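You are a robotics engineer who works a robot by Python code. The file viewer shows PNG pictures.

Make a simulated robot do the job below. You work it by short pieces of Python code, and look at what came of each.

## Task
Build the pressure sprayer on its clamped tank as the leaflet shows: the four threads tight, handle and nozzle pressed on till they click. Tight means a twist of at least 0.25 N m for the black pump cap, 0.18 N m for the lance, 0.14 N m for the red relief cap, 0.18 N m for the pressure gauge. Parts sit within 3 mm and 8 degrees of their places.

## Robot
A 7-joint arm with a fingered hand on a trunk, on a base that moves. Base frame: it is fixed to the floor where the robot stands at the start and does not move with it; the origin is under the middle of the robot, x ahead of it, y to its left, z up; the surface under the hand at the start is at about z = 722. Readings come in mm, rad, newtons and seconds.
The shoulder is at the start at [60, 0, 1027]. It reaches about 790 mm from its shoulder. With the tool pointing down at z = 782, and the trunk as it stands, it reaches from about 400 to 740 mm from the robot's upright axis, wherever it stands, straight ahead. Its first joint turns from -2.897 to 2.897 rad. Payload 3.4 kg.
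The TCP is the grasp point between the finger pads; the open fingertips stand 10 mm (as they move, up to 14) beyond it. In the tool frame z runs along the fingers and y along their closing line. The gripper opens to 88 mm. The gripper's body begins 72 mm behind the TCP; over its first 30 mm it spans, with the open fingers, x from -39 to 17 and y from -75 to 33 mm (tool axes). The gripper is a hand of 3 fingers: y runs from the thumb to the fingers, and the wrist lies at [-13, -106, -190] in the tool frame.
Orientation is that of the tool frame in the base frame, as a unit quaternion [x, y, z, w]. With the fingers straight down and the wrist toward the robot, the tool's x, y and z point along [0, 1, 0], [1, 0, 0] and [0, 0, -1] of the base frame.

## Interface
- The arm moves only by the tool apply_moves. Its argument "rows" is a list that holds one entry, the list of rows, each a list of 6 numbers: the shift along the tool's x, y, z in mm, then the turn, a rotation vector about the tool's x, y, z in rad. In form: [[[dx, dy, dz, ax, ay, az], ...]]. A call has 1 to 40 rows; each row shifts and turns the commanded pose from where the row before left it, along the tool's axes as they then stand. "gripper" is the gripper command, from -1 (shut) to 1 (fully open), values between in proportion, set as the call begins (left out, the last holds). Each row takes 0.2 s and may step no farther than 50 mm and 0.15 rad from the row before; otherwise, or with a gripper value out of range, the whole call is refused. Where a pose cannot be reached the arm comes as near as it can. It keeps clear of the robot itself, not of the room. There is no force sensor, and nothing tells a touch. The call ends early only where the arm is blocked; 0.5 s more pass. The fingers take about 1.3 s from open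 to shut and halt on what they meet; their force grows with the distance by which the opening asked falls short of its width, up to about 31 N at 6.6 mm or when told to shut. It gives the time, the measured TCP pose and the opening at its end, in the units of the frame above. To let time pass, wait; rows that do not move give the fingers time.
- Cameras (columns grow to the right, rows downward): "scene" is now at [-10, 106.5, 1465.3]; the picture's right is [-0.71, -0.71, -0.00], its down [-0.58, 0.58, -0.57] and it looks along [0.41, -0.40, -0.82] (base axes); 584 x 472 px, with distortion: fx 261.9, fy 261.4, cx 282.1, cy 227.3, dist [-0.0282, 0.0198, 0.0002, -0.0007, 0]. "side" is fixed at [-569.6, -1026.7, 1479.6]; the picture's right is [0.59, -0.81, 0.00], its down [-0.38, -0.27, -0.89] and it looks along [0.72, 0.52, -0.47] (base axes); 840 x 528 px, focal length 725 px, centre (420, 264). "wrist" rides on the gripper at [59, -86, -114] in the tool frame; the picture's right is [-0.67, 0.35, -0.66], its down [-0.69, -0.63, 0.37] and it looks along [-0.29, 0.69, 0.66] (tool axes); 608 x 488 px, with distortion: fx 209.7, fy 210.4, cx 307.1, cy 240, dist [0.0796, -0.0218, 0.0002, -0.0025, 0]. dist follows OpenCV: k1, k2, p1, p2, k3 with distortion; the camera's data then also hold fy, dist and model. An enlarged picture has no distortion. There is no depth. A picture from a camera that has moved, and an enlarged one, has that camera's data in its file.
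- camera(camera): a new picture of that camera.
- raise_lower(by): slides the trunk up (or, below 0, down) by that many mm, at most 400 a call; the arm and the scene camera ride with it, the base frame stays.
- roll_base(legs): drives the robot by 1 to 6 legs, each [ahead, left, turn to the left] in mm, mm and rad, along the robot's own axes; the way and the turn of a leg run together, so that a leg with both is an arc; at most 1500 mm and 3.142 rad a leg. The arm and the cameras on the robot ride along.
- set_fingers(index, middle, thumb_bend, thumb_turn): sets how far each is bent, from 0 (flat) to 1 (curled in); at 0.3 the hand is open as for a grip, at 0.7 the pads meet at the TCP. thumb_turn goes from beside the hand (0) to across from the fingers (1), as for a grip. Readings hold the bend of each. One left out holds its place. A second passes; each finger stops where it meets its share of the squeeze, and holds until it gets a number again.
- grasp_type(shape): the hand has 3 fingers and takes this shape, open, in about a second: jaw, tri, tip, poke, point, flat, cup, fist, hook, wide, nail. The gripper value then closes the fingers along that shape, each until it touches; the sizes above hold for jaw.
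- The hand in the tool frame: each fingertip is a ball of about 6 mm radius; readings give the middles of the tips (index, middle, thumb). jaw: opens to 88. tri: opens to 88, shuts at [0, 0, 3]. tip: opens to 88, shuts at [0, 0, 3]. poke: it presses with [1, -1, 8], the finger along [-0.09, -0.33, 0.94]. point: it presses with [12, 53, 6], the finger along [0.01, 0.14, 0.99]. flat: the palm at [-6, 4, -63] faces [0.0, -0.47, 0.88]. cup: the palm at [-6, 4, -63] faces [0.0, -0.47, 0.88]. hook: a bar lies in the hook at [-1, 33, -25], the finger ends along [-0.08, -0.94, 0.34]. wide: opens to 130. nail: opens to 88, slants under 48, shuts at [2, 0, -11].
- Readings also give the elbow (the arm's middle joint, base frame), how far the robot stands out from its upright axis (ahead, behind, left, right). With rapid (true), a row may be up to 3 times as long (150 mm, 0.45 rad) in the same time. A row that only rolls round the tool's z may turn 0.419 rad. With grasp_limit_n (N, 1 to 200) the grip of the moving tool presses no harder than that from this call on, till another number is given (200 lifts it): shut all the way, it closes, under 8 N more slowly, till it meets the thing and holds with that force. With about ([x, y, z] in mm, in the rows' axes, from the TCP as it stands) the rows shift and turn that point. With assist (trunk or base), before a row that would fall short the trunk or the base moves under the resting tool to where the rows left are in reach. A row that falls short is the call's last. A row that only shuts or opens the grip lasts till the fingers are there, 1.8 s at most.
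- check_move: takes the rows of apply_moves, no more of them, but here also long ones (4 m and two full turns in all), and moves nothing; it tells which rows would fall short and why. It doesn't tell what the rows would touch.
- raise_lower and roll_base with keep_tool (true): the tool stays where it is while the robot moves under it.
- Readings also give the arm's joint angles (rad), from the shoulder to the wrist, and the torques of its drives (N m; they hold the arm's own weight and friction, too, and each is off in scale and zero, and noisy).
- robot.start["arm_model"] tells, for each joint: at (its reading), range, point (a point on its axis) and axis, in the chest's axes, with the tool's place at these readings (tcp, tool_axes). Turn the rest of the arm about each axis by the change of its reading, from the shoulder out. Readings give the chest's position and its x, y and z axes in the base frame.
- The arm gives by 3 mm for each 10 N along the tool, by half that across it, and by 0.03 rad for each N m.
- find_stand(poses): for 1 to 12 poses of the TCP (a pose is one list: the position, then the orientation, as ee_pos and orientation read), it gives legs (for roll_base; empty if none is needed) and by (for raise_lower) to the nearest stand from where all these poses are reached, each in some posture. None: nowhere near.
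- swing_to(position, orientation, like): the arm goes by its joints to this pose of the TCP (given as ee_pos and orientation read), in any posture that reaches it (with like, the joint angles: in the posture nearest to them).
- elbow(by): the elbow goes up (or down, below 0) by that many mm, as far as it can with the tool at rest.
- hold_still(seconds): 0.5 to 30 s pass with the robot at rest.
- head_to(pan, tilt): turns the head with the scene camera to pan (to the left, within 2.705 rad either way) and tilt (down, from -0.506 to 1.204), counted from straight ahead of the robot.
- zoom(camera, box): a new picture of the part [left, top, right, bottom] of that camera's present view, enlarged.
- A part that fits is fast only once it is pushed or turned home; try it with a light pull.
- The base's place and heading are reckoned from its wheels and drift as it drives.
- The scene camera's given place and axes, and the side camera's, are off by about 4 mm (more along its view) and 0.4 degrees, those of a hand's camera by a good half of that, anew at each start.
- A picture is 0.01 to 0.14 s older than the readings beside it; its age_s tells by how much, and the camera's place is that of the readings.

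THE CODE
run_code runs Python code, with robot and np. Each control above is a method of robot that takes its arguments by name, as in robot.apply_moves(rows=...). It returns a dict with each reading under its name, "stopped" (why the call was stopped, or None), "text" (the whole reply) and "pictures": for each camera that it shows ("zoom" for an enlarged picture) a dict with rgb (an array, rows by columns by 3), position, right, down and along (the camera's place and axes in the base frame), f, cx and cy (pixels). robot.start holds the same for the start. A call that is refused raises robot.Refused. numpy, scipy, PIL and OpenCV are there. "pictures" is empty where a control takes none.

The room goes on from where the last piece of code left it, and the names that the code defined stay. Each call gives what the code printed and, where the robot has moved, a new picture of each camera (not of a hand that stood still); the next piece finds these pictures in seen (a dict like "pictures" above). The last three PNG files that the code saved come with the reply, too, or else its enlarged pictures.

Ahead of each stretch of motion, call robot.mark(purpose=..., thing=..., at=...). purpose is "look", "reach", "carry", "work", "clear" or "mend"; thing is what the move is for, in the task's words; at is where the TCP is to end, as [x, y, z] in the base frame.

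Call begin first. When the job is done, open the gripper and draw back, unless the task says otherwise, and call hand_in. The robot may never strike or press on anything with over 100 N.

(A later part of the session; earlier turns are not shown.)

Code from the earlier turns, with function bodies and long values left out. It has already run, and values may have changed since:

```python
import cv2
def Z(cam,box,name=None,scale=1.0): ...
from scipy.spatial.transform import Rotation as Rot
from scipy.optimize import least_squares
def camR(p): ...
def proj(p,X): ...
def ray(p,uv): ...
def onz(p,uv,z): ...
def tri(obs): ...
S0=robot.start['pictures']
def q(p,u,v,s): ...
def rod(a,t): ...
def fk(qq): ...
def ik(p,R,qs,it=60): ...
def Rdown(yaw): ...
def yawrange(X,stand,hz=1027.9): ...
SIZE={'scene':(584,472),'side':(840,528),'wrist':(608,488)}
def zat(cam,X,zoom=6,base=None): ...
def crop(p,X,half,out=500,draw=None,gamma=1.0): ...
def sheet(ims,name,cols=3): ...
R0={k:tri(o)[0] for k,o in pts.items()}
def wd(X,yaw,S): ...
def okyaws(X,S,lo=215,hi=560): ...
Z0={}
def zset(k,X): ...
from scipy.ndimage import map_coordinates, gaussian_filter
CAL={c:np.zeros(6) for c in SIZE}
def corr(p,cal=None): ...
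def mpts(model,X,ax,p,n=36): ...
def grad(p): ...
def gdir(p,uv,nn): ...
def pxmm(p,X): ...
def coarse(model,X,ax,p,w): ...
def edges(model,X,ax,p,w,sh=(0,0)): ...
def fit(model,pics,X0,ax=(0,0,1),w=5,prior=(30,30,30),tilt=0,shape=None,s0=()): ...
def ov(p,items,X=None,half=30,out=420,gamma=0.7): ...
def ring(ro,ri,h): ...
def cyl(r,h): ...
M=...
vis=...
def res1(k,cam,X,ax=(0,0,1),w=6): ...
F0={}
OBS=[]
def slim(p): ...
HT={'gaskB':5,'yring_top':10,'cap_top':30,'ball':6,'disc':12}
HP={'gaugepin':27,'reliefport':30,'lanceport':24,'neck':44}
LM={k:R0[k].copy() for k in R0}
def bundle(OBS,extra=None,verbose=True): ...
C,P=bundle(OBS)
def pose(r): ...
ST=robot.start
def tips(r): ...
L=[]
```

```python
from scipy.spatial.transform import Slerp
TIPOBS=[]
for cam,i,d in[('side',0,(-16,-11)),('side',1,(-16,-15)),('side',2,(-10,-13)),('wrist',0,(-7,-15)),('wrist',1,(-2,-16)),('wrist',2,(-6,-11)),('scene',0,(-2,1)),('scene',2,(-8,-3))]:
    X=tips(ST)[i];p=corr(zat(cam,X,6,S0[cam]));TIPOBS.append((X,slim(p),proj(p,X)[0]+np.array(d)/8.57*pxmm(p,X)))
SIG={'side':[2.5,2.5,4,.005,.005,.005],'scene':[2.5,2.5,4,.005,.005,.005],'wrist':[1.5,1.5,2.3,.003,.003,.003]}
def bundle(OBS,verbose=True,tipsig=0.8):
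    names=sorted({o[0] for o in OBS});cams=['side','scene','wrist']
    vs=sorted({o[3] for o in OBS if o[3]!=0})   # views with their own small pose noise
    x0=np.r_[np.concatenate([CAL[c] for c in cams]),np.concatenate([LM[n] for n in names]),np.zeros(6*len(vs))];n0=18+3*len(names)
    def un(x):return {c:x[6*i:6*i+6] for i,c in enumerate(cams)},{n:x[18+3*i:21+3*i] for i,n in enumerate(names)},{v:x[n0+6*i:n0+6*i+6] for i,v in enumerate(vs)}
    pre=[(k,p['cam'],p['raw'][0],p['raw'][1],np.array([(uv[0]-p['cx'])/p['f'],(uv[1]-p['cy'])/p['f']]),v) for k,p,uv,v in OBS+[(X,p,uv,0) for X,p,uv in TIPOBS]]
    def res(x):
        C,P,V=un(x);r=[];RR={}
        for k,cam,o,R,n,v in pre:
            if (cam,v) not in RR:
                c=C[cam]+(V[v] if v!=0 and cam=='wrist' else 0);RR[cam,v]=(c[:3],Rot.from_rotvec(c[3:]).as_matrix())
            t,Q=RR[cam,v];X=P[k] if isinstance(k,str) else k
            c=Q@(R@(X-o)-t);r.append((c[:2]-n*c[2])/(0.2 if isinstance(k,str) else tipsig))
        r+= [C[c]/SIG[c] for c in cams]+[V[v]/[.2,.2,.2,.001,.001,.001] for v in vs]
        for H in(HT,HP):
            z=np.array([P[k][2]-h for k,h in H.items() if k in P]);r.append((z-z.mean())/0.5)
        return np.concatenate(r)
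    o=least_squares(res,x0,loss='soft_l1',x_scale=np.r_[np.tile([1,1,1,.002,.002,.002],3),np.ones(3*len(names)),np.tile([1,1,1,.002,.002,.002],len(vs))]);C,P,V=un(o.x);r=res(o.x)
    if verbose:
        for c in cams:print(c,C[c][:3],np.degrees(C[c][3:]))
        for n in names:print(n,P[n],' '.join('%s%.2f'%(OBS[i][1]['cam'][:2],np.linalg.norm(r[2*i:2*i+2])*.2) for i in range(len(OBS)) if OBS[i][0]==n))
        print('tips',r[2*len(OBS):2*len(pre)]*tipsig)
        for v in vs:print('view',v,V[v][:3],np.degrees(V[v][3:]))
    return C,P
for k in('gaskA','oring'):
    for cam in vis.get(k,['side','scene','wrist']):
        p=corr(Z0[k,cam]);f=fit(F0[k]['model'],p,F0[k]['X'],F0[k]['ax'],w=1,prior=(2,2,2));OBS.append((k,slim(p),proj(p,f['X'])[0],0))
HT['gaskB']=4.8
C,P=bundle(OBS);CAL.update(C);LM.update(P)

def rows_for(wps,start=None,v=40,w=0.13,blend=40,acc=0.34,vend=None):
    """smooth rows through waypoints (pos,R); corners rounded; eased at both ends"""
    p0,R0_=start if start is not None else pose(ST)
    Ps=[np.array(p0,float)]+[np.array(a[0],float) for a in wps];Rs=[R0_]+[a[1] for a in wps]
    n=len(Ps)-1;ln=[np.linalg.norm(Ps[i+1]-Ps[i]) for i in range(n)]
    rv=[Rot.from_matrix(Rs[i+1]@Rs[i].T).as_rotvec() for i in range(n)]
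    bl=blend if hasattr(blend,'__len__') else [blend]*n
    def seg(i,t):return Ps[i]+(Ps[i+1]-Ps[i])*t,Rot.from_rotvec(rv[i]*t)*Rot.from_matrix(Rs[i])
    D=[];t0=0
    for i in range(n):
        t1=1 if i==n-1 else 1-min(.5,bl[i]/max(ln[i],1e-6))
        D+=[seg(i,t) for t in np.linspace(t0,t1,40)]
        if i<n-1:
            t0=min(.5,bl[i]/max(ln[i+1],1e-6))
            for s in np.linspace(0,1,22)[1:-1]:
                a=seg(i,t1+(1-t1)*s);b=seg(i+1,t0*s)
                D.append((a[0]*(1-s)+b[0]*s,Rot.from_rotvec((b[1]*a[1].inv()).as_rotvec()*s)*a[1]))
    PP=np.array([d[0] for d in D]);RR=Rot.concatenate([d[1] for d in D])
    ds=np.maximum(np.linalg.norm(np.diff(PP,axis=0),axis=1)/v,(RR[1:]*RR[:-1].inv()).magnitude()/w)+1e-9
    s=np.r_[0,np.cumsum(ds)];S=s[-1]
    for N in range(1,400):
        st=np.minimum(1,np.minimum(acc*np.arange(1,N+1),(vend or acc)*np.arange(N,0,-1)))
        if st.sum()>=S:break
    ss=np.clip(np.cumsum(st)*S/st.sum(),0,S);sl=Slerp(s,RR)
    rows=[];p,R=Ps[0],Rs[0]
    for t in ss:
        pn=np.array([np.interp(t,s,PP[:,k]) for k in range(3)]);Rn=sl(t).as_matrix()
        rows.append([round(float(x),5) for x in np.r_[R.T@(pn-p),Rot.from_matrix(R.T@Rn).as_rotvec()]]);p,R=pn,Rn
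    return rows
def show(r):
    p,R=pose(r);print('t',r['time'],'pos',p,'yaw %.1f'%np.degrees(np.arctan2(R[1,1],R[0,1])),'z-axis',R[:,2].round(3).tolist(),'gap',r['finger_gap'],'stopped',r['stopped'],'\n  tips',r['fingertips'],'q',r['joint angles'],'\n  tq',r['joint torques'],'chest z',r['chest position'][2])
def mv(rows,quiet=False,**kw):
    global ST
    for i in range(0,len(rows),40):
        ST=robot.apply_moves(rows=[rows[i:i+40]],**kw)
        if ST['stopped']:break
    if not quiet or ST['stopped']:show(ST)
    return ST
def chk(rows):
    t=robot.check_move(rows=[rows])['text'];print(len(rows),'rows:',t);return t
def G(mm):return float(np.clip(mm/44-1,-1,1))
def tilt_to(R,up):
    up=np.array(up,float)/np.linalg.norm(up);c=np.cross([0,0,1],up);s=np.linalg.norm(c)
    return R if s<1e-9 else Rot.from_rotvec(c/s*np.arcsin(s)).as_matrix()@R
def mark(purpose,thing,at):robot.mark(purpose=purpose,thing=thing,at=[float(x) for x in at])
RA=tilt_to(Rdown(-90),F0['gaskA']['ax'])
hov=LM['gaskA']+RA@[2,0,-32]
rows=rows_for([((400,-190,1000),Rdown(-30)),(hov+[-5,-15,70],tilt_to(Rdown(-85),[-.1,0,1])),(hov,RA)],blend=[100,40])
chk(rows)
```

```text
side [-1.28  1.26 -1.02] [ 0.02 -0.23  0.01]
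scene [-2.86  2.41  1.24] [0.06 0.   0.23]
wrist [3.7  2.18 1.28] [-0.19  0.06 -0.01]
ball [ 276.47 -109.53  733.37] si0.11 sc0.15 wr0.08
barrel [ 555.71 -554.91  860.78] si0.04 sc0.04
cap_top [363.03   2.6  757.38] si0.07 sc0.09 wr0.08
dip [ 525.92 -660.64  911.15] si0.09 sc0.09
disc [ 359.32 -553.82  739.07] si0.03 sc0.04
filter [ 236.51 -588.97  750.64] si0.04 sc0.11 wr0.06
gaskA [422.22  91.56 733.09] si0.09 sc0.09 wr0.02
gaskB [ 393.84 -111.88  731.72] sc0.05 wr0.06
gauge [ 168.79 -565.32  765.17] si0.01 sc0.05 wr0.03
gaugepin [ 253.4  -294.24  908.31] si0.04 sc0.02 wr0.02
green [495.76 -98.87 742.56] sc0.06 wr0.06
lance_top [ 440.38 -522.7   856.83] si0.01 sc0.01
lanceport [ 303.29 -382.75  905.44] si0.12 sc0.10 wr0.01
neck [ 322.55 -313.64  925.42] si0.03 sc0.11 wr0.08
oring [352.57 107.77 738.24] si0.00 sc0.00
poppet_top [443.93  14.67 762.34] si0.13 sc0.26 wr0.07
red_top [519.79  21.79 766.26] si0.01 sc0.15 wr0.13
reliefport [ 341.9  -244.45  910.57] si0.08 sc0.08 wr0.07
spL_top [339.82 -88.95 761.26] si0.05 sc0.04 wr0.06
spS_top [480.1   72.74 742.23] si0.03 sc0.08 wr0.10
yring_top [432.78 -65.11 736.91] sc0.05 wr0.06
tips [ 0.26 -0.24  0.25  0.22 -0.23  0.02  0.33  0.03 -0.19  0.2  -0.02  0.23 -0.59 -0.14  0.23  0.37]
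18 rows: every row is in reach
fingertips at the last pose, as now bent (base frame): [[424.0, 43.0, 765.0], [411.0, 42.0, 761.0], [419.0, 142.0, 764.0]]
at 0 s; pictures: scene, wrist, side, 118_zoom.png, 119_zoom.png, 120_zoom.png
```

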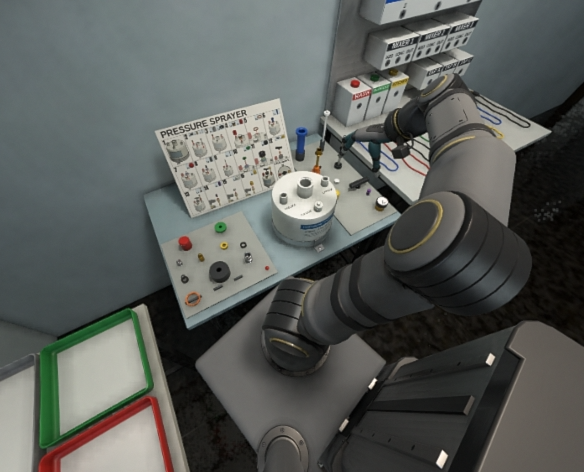

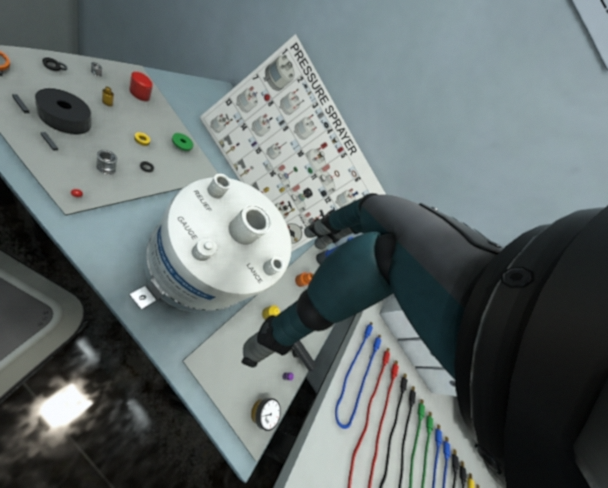

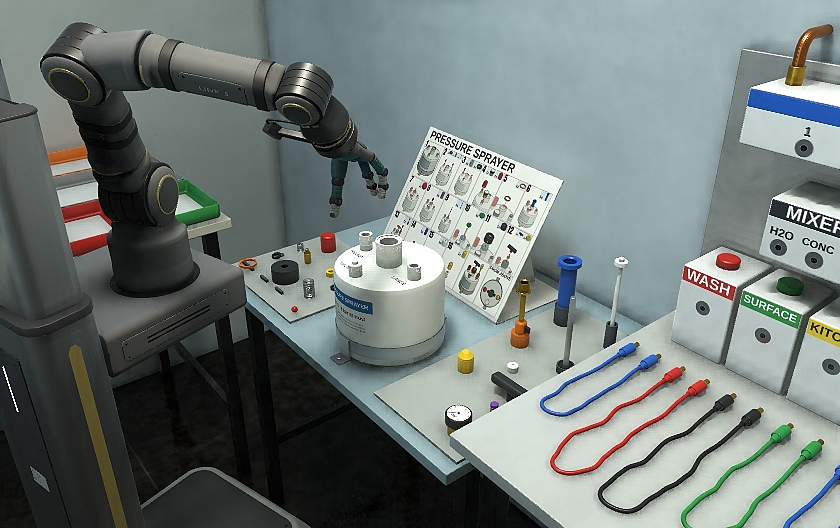

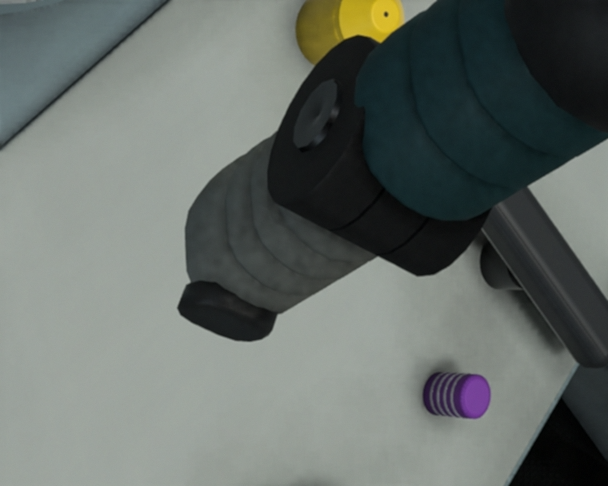

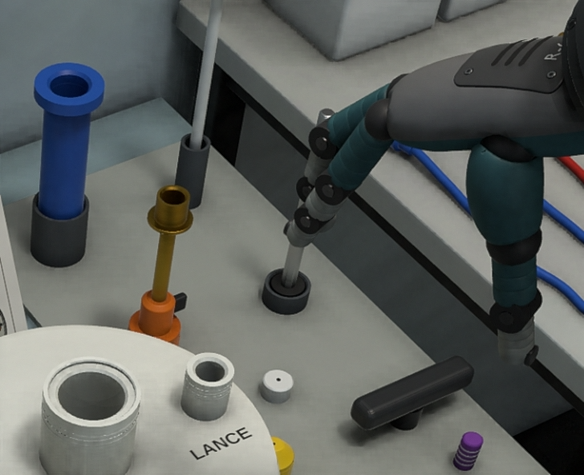

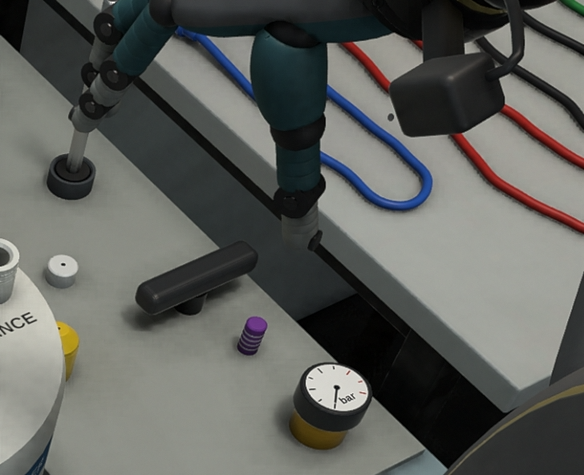

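```python
mark('reach','black seal for the gauge',LM['gaskA']+[0,0,8])
mv(rows,gripper=G(30),grasp_limit_n=5)
M['gaskA']=M['gaskB']=ring(10.75,5.5,4.8);M['oring']=ring(19.9,16.05,4.9)
AX={k:np.array([0,0,1.]) for k in LM};AX['gaskA']=F0['gaskA']['ax']
BASE={}
def bases(cams=('side','scene','wrist')):
    for c in cams:BASE[c]=robot.camera(camera=c)['pictures'][c];BASE[c]['cam']=c
def pic(cam,X,half=None):
    b=corr(BASE[cam]);z=6
    if half:z=min(6,max(1.2,SIZE[cam][1]/(2.3*half*pxmm(b,X))))
    return corr(zat(cam,X,z,b))
def inview(cam,X,m=25):
    b=corr(BASE[cam]);uv=proj(b,X)[0];return np.dot(X-b['position'],b['along'])>30 and m<uv[0]<SIZE[cam][0]-m and m<uv[1]<SIZE[cam][1]-m
NEW={}
def survey(cam,names,w=4,out=250):
    L=[]
    for k in names:
        if not inview(cam,LM[k]):continue
        p=pic(cam,LM[k]-[0,0,10],34);f=fit(M[k],p,LM[k],AX[k],w=w,prior=(2,2,2));NEW[k,cam]=(k,slim(p),proj(p,f['X'])[0])
        print(k,cam,f['X']-LM[k],'inl %.2f'%f['inl']);im=ov(p,f,f['X']-[0,0,8],32,out);cv2.putText(im,k,(4,14),0,.5,(255,255,0),1);L.append(im)
    return L
bases()
L=survey('wrist',['gaskA','oring','cap_top','poppet_top','spS_top','red_top','yring_top','gaskB','green','spL_top','ball','reliefport','gaugepin','neck'])
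sheet(L,'a.png',5)
```

```text
t 4.2 pos [419.4  93.5 766.8] yaw -90.0 z-axis [0.181, -0.008, -0.983] gap 28.6 stopped None 
  tips [[5.4, 21.6, 3.6], [-9.1, 20.9, 2.9], [-0.3, -21.5, 2.9]] q [-0.117, 0.766, 0.504, 1.953, -1.127, 1.161, 3.012] 
  tq [-0.33, -10.98, 1.52, -2.26, -0.19, 0.37, 0.1] chest z 1027.0
gaskA wrist [-2.95  3.26 -0.09] inl 0.92
oring wrist [0.87 1.31 0.15] inl 0.89
cap_top wrist [-3.7   0.33  1.89] inl 0.90
poppet_top wrist [1.2  2.51 1.01] inl 0.79
spS_top wrist [ 0.99  1.36 -0.02] inl 0.78
red_top wrist [0.83 1.67 0.38] inl 0.81
yring_top wrist [ 1.08 -1.03 -1.63] inl 0.93
gaskB wrist [ 0.78 -0.34 -0.71] inl 1.00
green wrist [ 1.84 -2.99 -1.88] inl 0.71
spL_top wrist [-4.63 -0.03  0.12] inl 0.98
ball wrist [ 4.2   0.09 -1.39] inl 0.97
reliefport wrist [ 0.99  0.19 -3.09] inl 0.88
gaugepin wrist [-1.92 -6.85  1.41] inl 0.79
neck wrist [2.78 6.48 0.27] inl 0.94
at 4 s; pictures: scene, wrist, side, a.png
```

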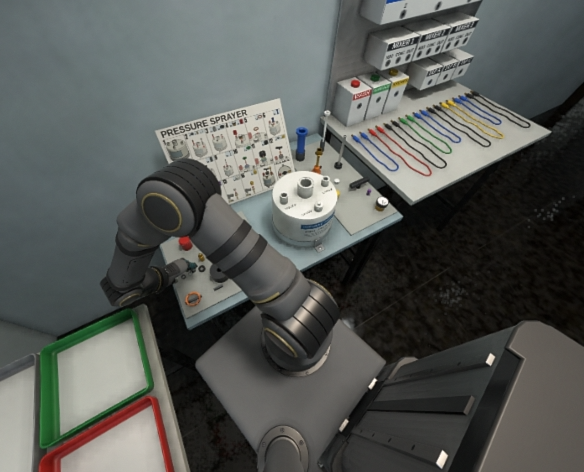

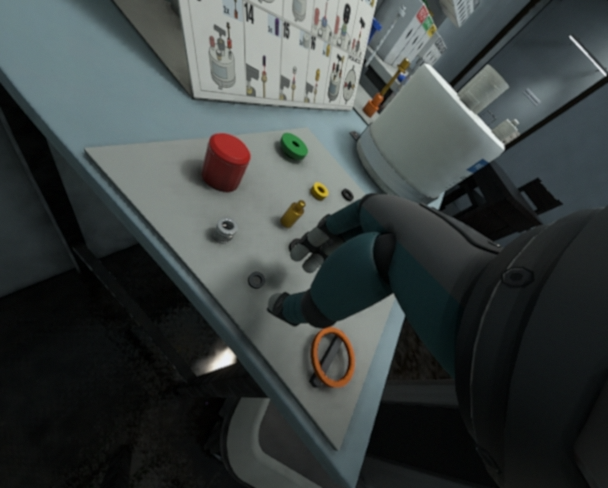

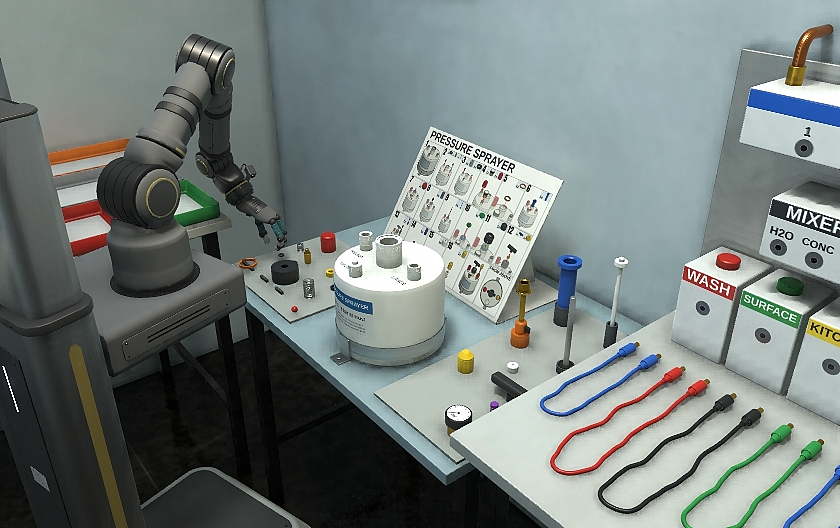

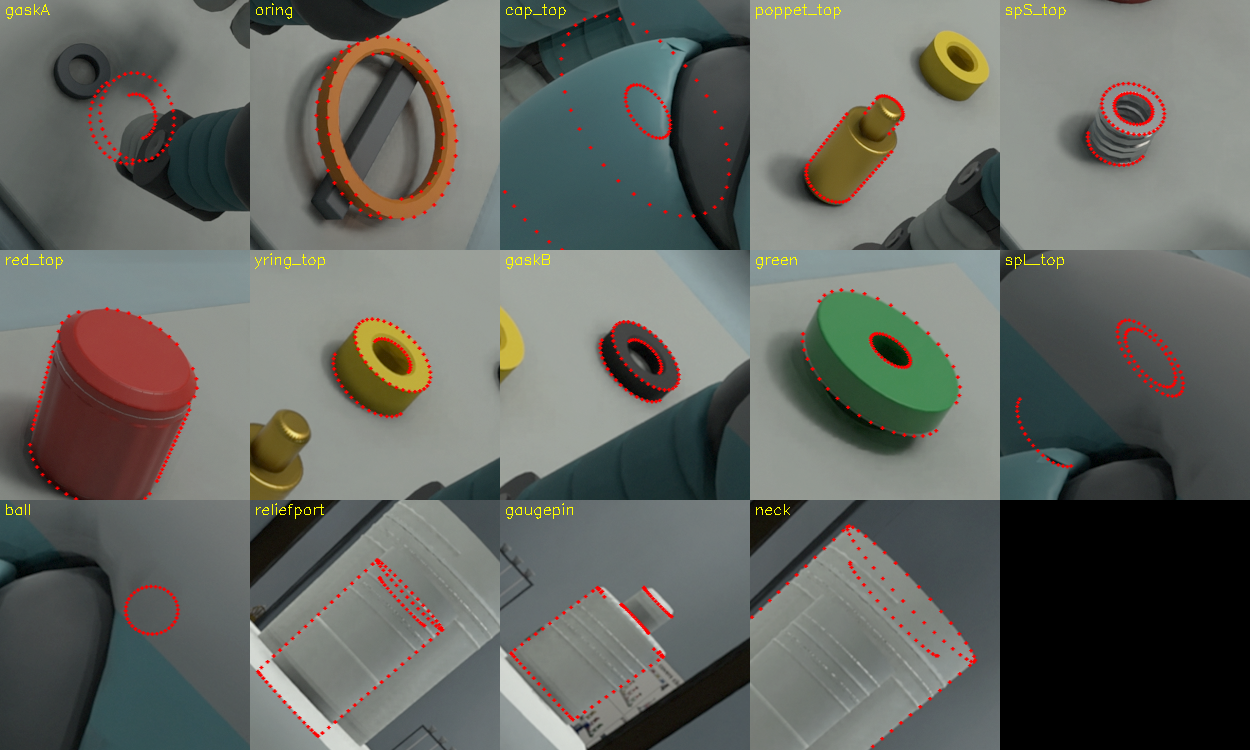

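```python
X=LM['gaskA'];print(hov,ST['text'][:300])
ps=[pic('side',X),pic('scene',X),pic('wrist',X,60)]
sheet([ov(p,dict(X=X,ax=AX['gaskA'],model=M['gaskA']),X,55,500) for p in ps],'a.png')
```

```text
[418.52  91.74 764.93] time: 4.2
ee_pos: [419.4, 93.5, 766.8]
orientation: [0.996, 0.0, 0.091, 0.004]
finger_gap: 28.6
shape: jaw
bend: [0.56, 0.57, 0.57, 1.0]
fingertips: [[5.4, 21.6, 3.6], [-9.1, 20.9, 2.9], [-0.3, -21.5, 2.9]]
joint angles: [-0.117, 0.766, 0.504, 1.953, -1.127, 1.161, 3.012]
joint torques: [-0.33, -10.
at 4 s; pictures: a.png
```

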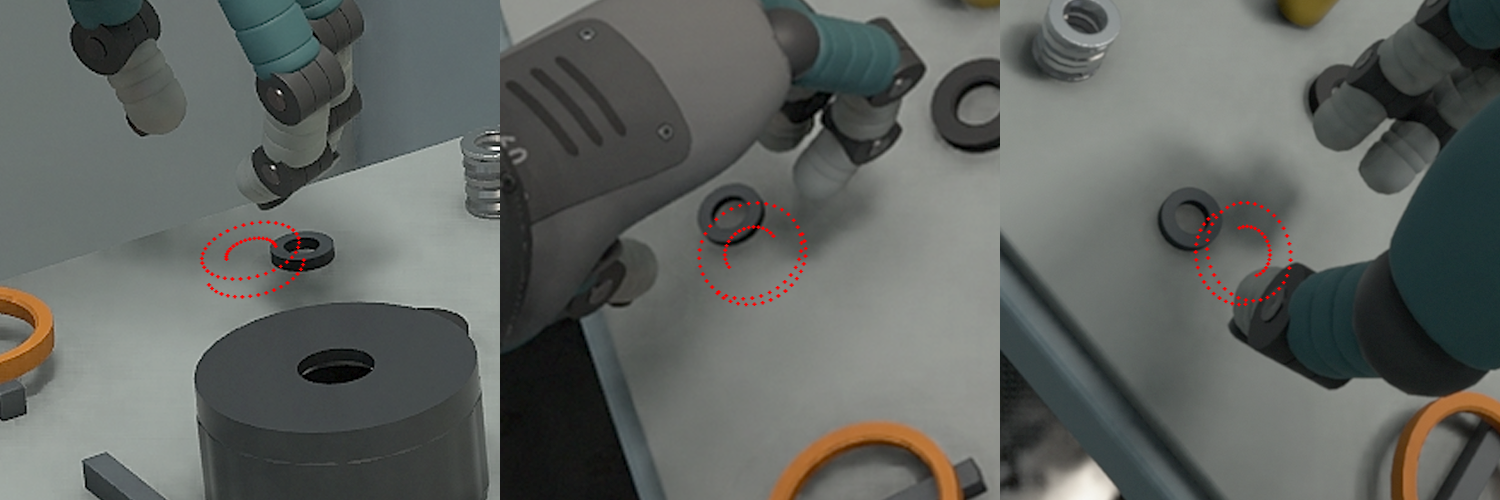

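```python
for k in['oring','poppet_top','spS_top','red_top','yring_top','gaskB','green','gaugepin','neck']:OBS.append(NEW[k,'wrist']+(1,))
OBS=[o for o in OBS if o[0]!='gaskA']
C,P=bundle(OBS);CAL.update(C);LM.update(P)
AX['gaskA']=np.array([0,0,1.])
c=crop(ps[1],X,55,500);Xg=onz(c,(975-500,101),LM['gaskB'][2]-0)
p=pic('scene',Xg);f=fit(M['gaskA'],p,Xg,w=5,prior=(10,10,.01));LM['gaskA']=f['X'];print(f['X'],f['inl'])
L=[ov(p,f,half=50,out=400),ov(pic('side',Xg),f,half=50,out=400),ov(pic('wrist',Xg,50),f,half=50,out=400)]
sheet(L,'a.png')
```

```text
side [-1.52  1.44 -2.01] [ 0.02 -0.25 -0.07]
scene [-3.02  1.57  0.36] [0.13 0.04 0.17]
wrist [3.92 1.97 1.7 ] [-0.17  0.13 -0.08]
ball [ 277.01 -108.86  732.89] si0.12 sc0.14 wr0.09
barrel [ 556.33 -555.14  859.93] si0.02 sc0.02
cap_top [363.84   3.38 756.96] si0.06 sc0.10 wr0.10
dip [ 526.43 -661.02  910.28] si0.08 sc0.07
disc [ 359.63 -553.73  738.16] si0.04 sc0.06
filter [ 236.62 -588.81  749.74] si0.08 sc0.11 wr0.02
gaskB [ 394.64 -111.26  731.02] sc0.06 wr0.04 wr0.04
gauge [ 168.85 -565.1   764.37] si0.01 sc0.02 wr0.02
gaugepin [ 253.73 -294.05  908.12] si0.04 sc0.09 wr0.05 wr0.10
green [496.67 -98.37 742.11] sc0.11 wr0.07 wr0.14
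lance_top [ 440.84 -522.79  856.09] si0.01 sc0.01
lanceport [ 303.62 -382.65  905.04] si0.12 sc0.10 wr0.01
neck [ 322.97 -313.54  925.07] si0.03 sc0.13 wr0.06 wr0.03
oring [353.44 108.8  737.87] si0.05 sc0.03 wr0.06
poppet_top [444.93  15.43 761.87] si0.12 sc0.24 wr0.08 wr0.03
red_top [520.81  22.43 765.86] si0.06 sc0.23 wr0.12 wr0.06
reliefport [ 342.4  -244.28  910.28] si0.08 sc0.10 wr0.07
spL_top [340.49 -88.34 760.83] si0.07 sc0.04 wr0.07
spS_top [481.17  73.6  741.78] si0.06 sc0.04 wr0.12 wr0.05
yring_top [433.8 -64.4 736.1] sc0.11 wr0.06 wr0.09
tips [ 0.06 -0.26  0.05  0.18 -0.3   0.04  0.32  0.14 -0.16  0.31 -0.11  0.61 -0.36 -0.09  0.41  0.37]
view 1 [-0.    0.02  0.08] [ 0.05  0.01 -0.03]
[419.03  35.79 731.02] 0.8611111111111112
at 4 s; pictures: a.png
```

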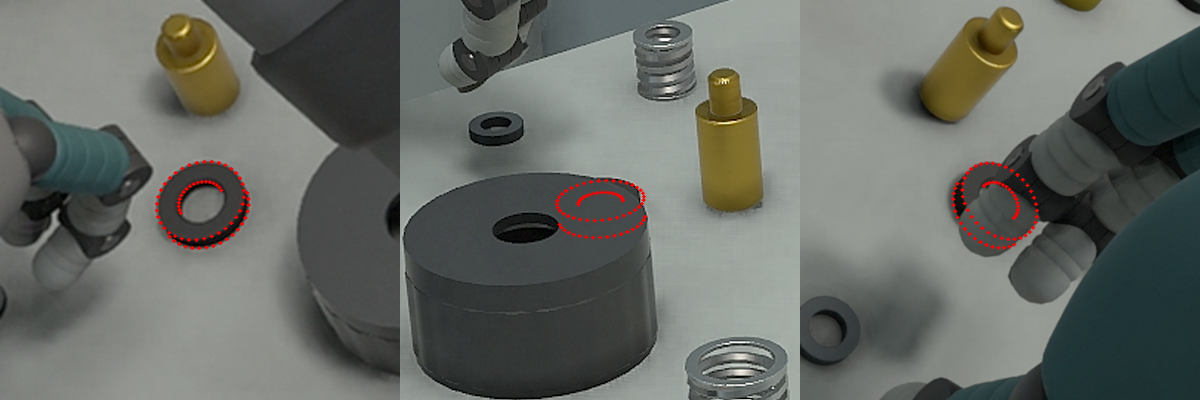

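```python
MATZ=726.3
CMD=[hov.copy(),RA.copy()]
def apply_rows(P,rows):
    p,R=P[0].copy(),P[1].copy()
    for r in rows:p=p+R@np.array(r[:3]);R=R@Rot.from_rotvec(r[3:]).as_matrix()
    return [p,R]
def go(wps,gripper=None,limit=None,frm='meas',check=True,pre=0,post=0,quiet=False,**kw):
    global CMD
    rows=[[0.]*6]*pre+rows_for(wps,start=CMD if frm=='cmd' else None,**kw)+[[0.]*6]*post
    if check:
        t=robot.check_move(rows=[rows[:40]])['text']
        if not t.startswith('every row is in reach'):print('NOT MOVED',t);raise RuntimeError('reach')
    a={}
    if gripper is not None:a['gripper']=gripper
    if limit is not None:a['grasp_limit_n']=limit
    mv(rows,quiet=quiet,**a);CMD=apply_rows(CMD,rows);p,R=pose(ST)
    if not quiet:print('  rows',len(rows),'meas-goal',p-wps[-1][0],np.degrees(Rot.from_matrix(R@wps[-1][1].T).as_rotvec()),'meas-cmd',p-CMD[0],np.degrees(Rot.from_matrix(R@CMD[1].T).as_rotvec()))
R1=Rdown(-93);g1=np.r_[LM['gaskA'][:2],MATZ+9.3]-R1@[-1.4,1,0]
mark('reach','black seal for the gauge',g1)
go([(g1+[-1,6,28],R1),(g1+[0,0,7],R1)],frm='cmd',v=22,blend=12)
bases()
def tipitems():return [dict(X=t,ax=(0,0,1),model=[('b',6,0)]) for t in tips(ST)]
def item(k):return dict(X=LM[k],ax=AX[k],model=M[k])
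def look(X,items=(),half=30,out=480,cams=('side','scene','wrist'),name='a.png',gamma=.65):
    global PS
    PS={c:pic(c,X,half) for c in cams};sheet([ov(PS[c],list(items),X,half,out,gamma) for c in cams],name)
look(LM['gaskA']+[0,0,6],[item('gaskA')]+tipitems(),35)
```

```text
t 6.1 pos [421.7  37.2 742.9] yaw -93.1 z-axis [-0.004, -0.002, -1.0] gap 28.6 stopped None 
  tips [[5.4, 21.6, 3.6], [-9.1, 20.9, 2.9], [-0.3, -21.5, 2.9]] q [0.014, 0.833, 0.452, 1.88, -1.049, 1.148, 2.763] 
  tq [0.19, -10.62, 1.44, -2.26, -0.24, 0.36, 0.11] chest z 1027.0
  rows 6 meas-goal [1.22 0.49 0.3 ] [-0.11  0.23 -0.09] meas-cmd [1.22 0.49 0.3 ] [-0.11  0.23 -0.09]
at 6 s; pictures: scene, wrist, side, a.png
```

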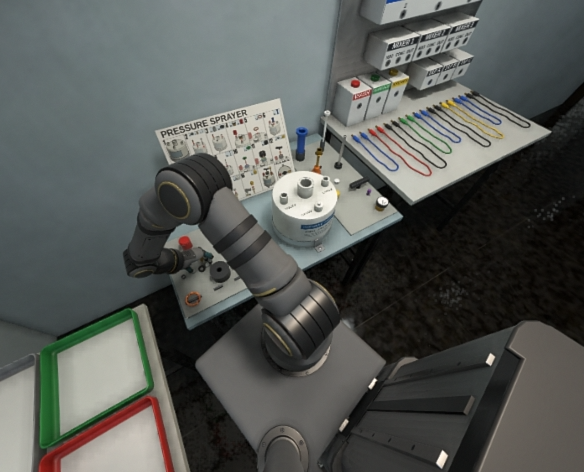

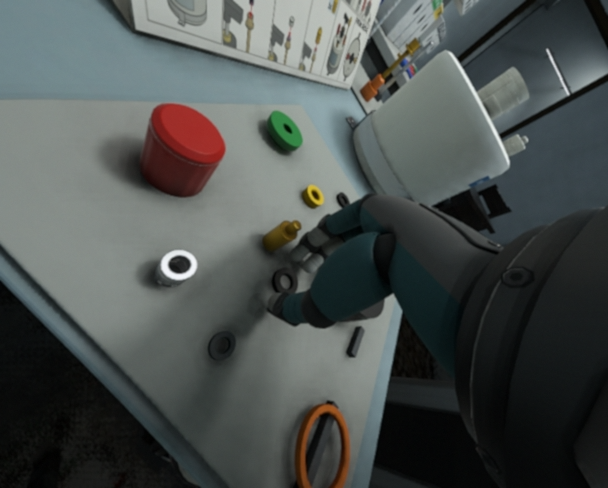

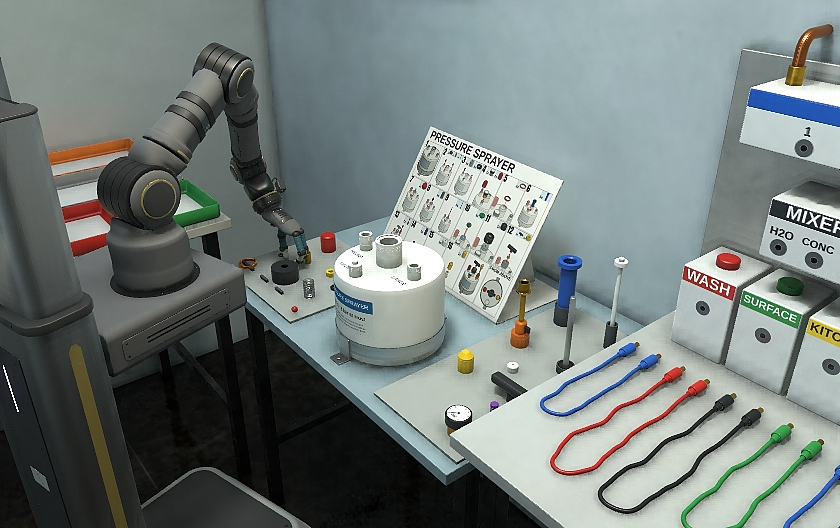

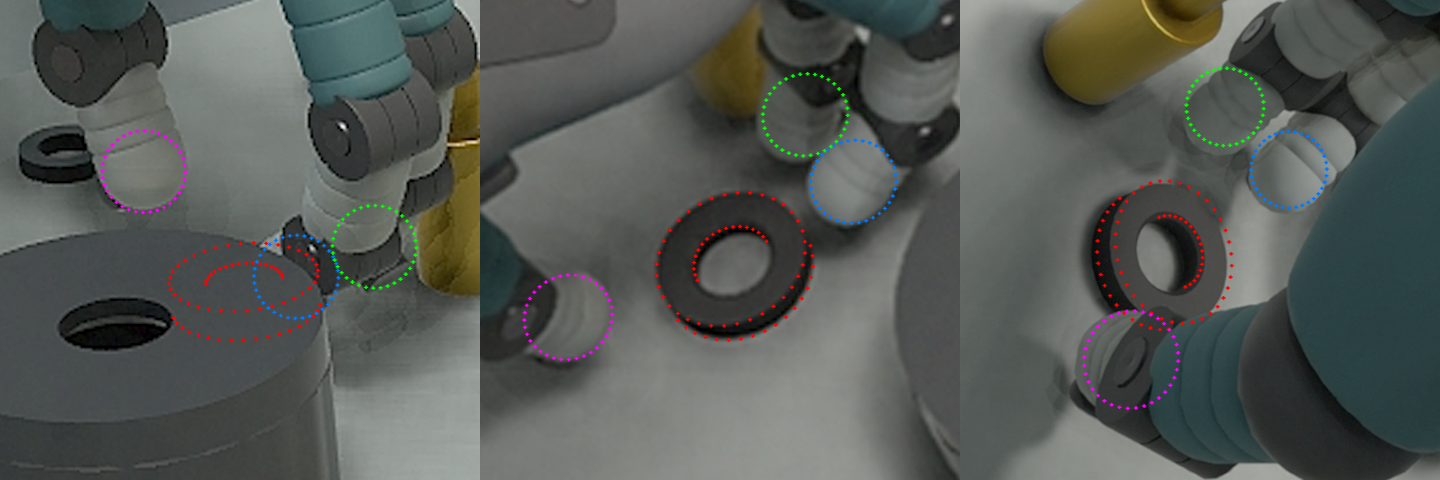

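```python
import io,contextlib
with contextlib.redirect_stdout(io.StringIO()):L=survey('wrist',['spS_top','red_top','yring_top','green','gaugepin','gaskA'],w=2)+survey('scene',['gaskA'],w=2)
for k in['spS_top','red_top','yring_top','green','gaugepin','gaskA']:OBS.append(NEW[k,'wrist']+(2,))
OBS.append(NEW['gaskA','scene']+(0,));HT['gaskA']=4.8
C,P=bundle(OBS,verbose=False);CAL.update(C);LM.update(P);print(C,LM['gaskA'],LM['gaskB'],LM['cap_top'],LM['gaugepin'])
MATZ=np.mean([LM[k][2]-h for k,h in HT.items()]);print(MATZ)
sheet(L,'b.png',7)
g1=np.r_[LM['gaskA'][:2],MATZ+9.2]-R1@[-1.4,1,0]
go([(g1,R1)],v=5,acc=.6)
def grip(g,limit=None,n=1):
    a={} if limit is None else {'grasp_limit_n':limit}
    return mv([[0.]*6]*n,gripper=g,**a)
look(LM['gaskA']+[0,0,3],[item('gaskA')]+tipitems(),30) if not bases() else 0
```

```text
{'side': array([-0.96,  1.38, -2.06,  0.  , -0.  , -0.  ]), 'scene': array([-3.15,  1.28,  0.34,  0.  ,  0.  ,  0.  ]), 'wrist': array([ 4.07,  1.87,  1.95, -0.  ,  0.  , -0.  ])} [419.26  35.88 730.77] [ 394.72 -111.1   730.8 ] [363.91   3.57 756.78] [ 253.91 -294.01  907.94]
726.1769902555047
t 7.0 pos [420.   37.5 736.2] yaw -93.1 z-axis [0.004, 0.002, -1.0] gap 28.6 stopped None 
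  tips [[5.4, 20.8, 3.5], [-9.1, 20.9, 2.9], [-0.3, -21.5, 2.9]] q [0.009, 0.846, 0.44, 1.885, -1.065, 1.126, 2.784] 
  tq [0.23, -9.7, 1.31, -2.13, -0.19, 0.01, 0.08] chest z 1027.1
  rows 3 meas-goal [-0.71  0.69  0.82] [ 0.11 -0.23 -0.09] meas-cmd [0.48 1.17 1.13] [ 0.    0.   -0.19]
at 7 s; pictures: scene, wrist, side, b.png, a.png
```

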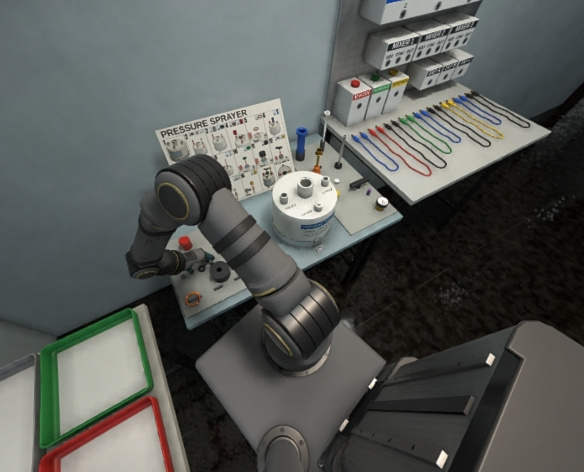

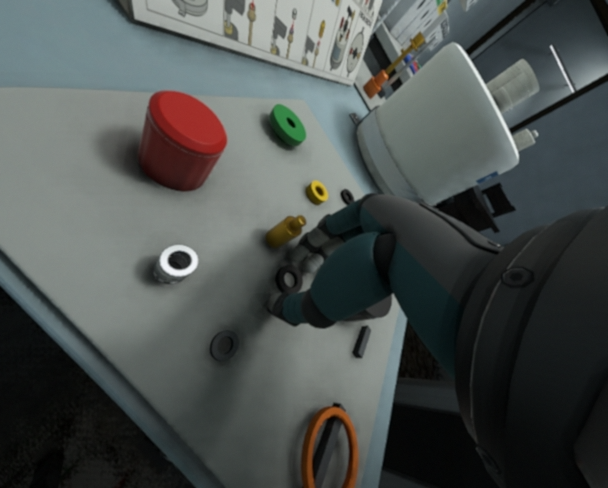

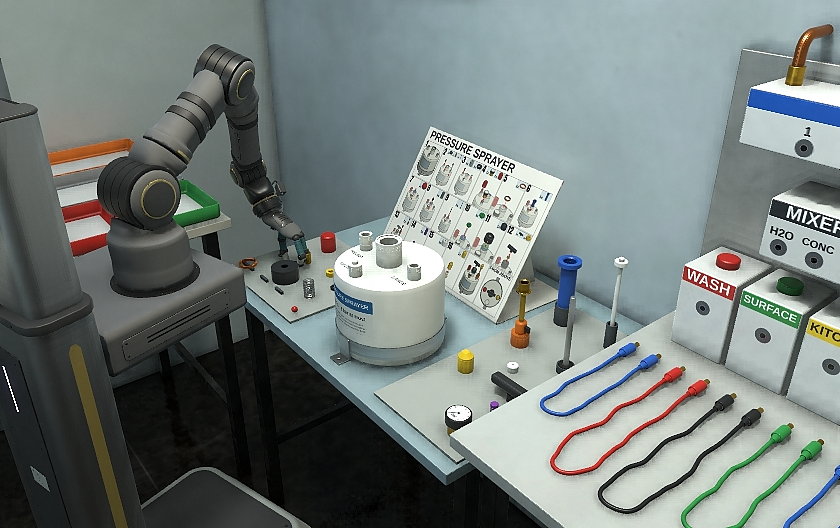

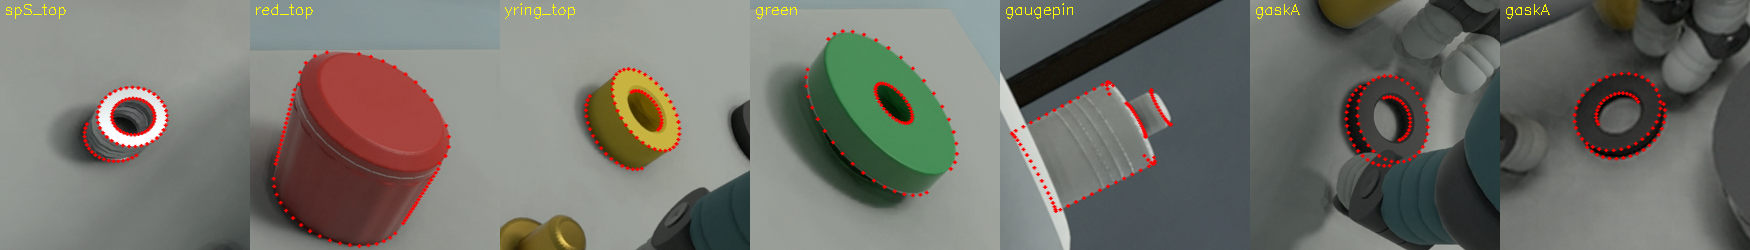

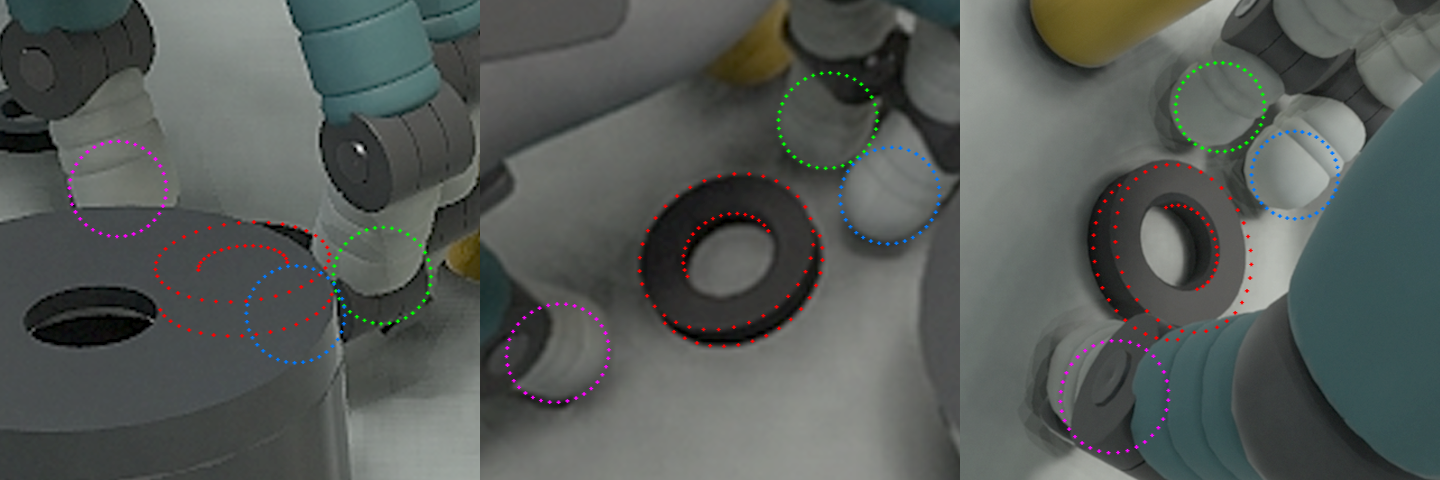

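```python
grip(-1,5)
p,R=pose(ST)
mark('carry','black seal for the gauge',LM['gaugepin']+[0,0,4])
go([(p+[0,0,22],R)],v=8,acc=.5)
bases()
def circ3(t):
    t=np.array(t,float)[:,:2];A=2*(t[1:]-t[0]);b=(t[1:]**2).sum(1)-(t[0]**2).sum();c=np.linalg.solve(A,b);return c,np.linalg.norm(t[0]-c)
print(circ3(ST['fingertips']))
p,R=pose(ST);c,_=circ3(ST['fingertips']);X=p+R@[c[0],c[1],5.3]
look(X,[dict(X=X,ax=-R[:,2],model=M['gaskA'])],30)
```

```text
t 7.9 pos [420.3  36.  737.4] yaw -93.2 z-axis [0.006, 0.002, -1.0] gap 10.0 stopped None 
  tips [[5.3, 13.0, 4.6], [-9.5, 13.7, 4.3], [-0.1, -14.2, 3.4]] q [0.009, 0.845, 0.44, 1.887, -1.065, 1.127, 2.784] 
  tq [-0.39, -9.53, 2.66, -1.74, 0.19, -0.6, -0.06] chest z 1027.1
t 9.1 pos [420.1  36.7 758. ] yaw -93.1 z-axis [0.002, 0.006, -1.0] gap 11.1 stopped None 
  tips [[5.2, 8.4, 2.8], [-8.6, 13.0, 2.3], [0.1, -9.9, 1.8]] q [0.045, 0.791, 0.485, 1.908, -1.044, 1.162, 2.754] 
  tq [0.36, -11.26, 2.01, -2.67, -0.11, 0.52, 0.02] chest z 1026.7
  rows 4 meas-goal [-0.2  0.7 -1.4] [0.24 0.22 0.12] meas-cmd [0.54 0.37 0.93] [ 0.23  0.11 -0.19]
(array([-4.82,  1.33]), np.float64(12.263770321560983))
at 9 s; pictures: scene, wrist, side, a.png
```

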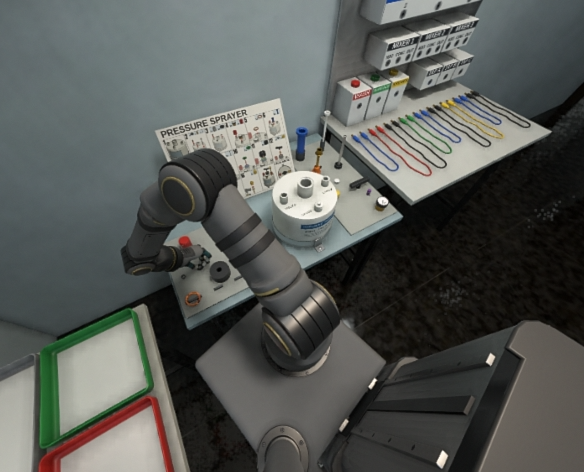

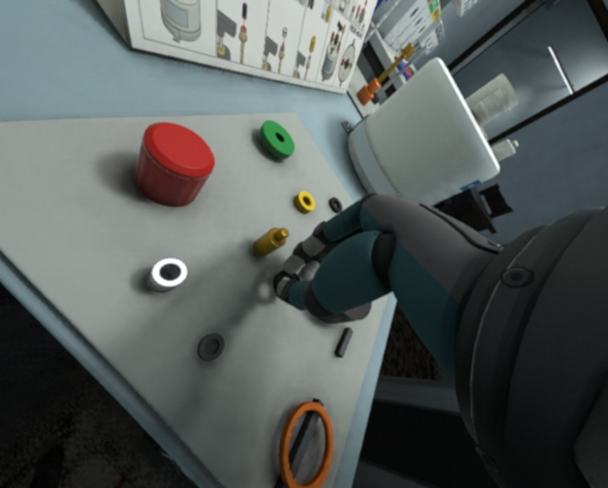

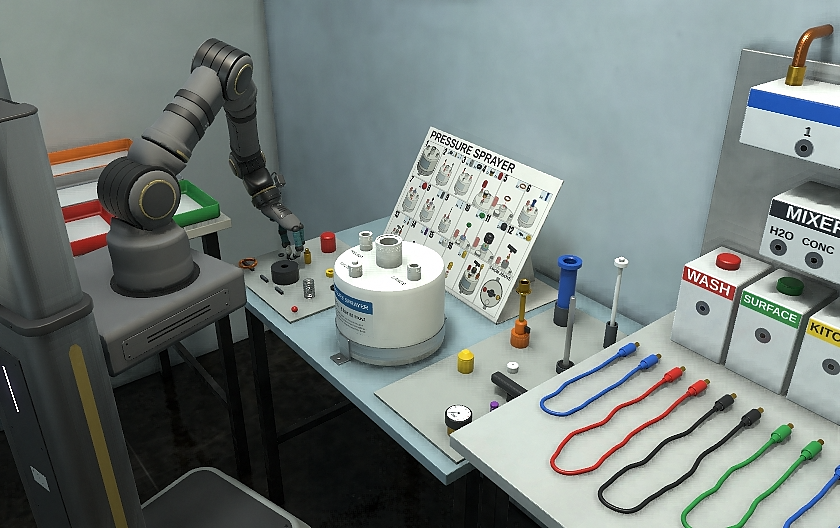

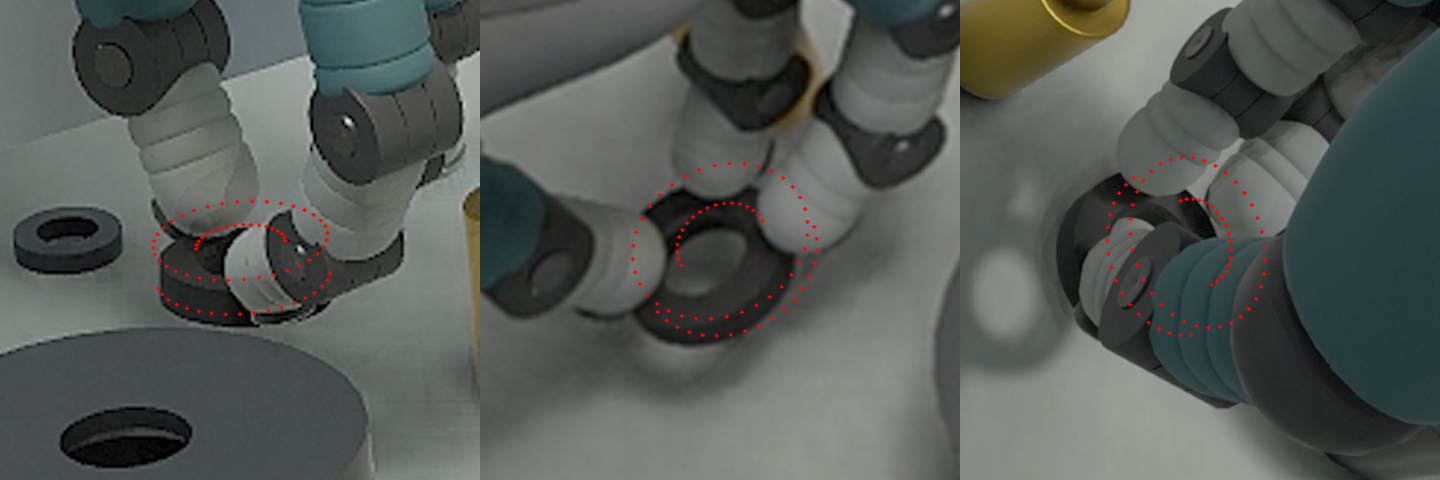

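```python
p,R=pose(ST);X0=p+R@[-1,0,8.5]
f=fit(M['gaskA'],list(PS.values()),X0,-R[:,2],w=2.5,tilt=.4,prior=(10,10,10))
f=fit(M['gaskA'],list(PS.values()),f['X'],f['ax'],w=1,tilt=.4,prior=(10,10,10))
print(R.T@(f['X']-p),R.T@f['ax'],f['inl'])
sheet([ov(PS[c],f,X0,19,500,.45) for c in PS]+[ov(PS[c],[],X0,19,500,.45) for c in PS],'a.png')
```

```text
[-1.77 -1.42 10.2 ] [ 0.12 -0.01 -0.99] 0.8287037037037037
at 9 s; pictures: a.png
```

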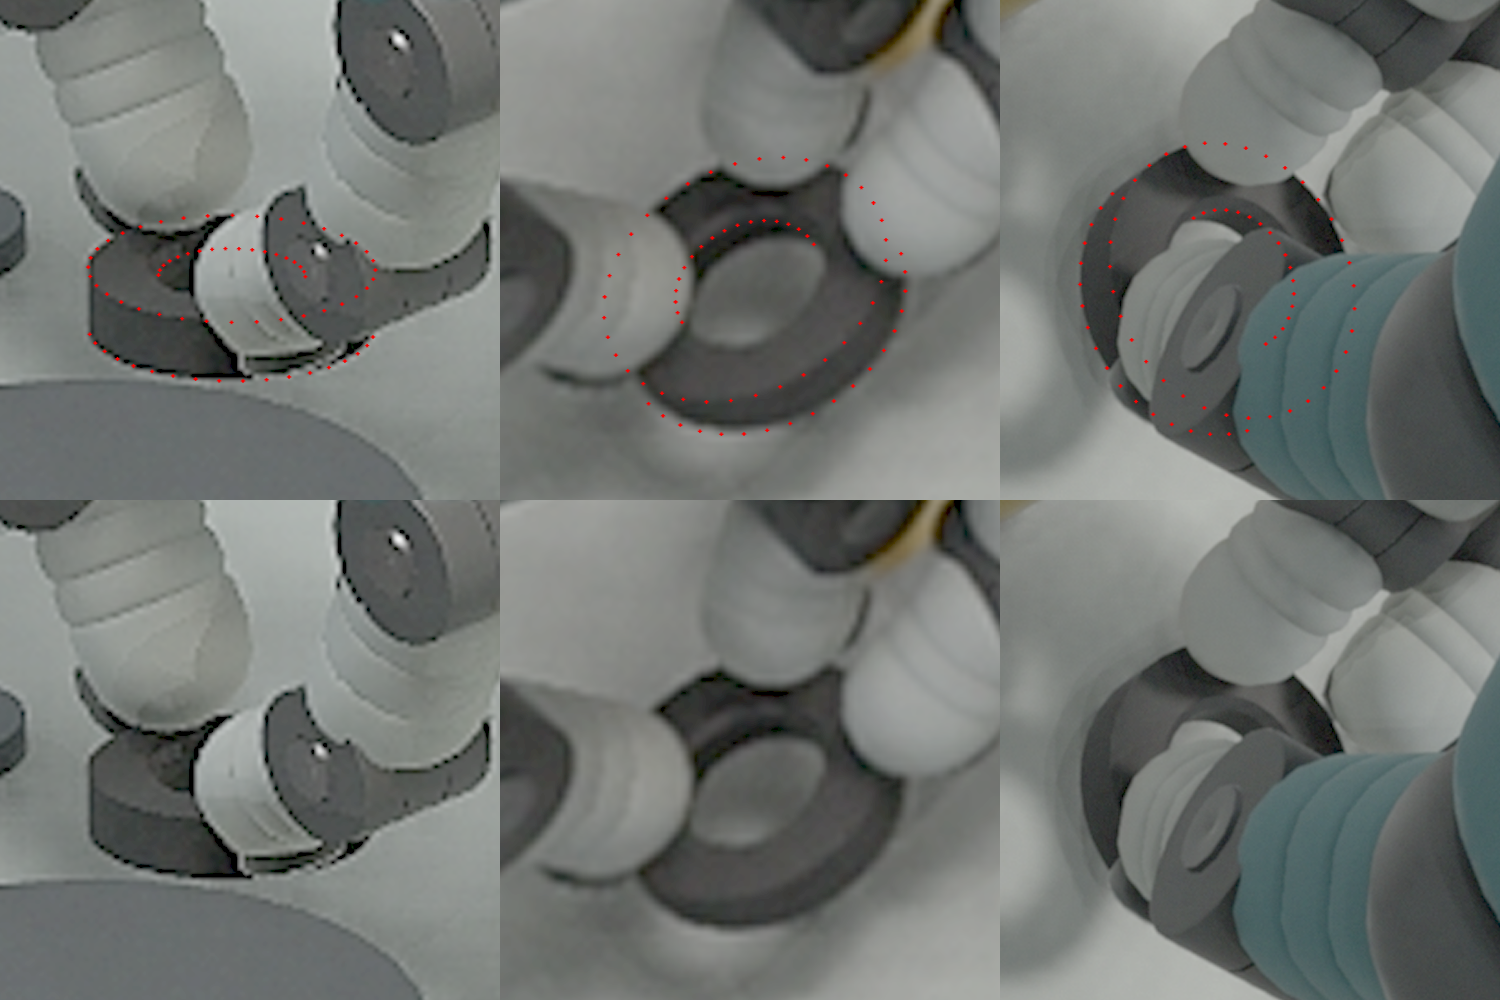

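```python
old=dict(PS)
ST=robot.hold_still(seconds=1.5);show(ST);bases()
PS={c:pic(c,X0,30) for c in old}
p,R=pose(ST)
f2=fit(M['gaskA'],list(PS.values()),f['X'],f['ax'],w=1,tilt=.4,prior=(10,10,10))
print(R.T@(f2['X']-p),R.T@f2['ax'],f2['inl'])
sheet([ov(PS[c],f,X0,19,400,.45) for c in PS],'a.png')
```

```text
t 10.6 pos [420.2  36.7 758.1] yaw -93.1 z-axis [0.004, 0.006, -1.0] gap 11.1 stopped None 
  tips [[5.2, 8.4, 2.8], [-8.6, 13.0, 2.3], [0.1, -9.9, 1.8]] q [0.045, 0.791, 0.485, 1.906, -1.044, 1.162, 2.752] 
  tq [0.09, -10.85, 1.8, -2.51, -0.17, 0.42, 0.07] chest z 1026.7
[-1.7  -1.43 10.06] [ 0.12 -0.01 -0.99] 0.8333333333333334
at 11 s; pictures: scene, wrist, side, a.png
```

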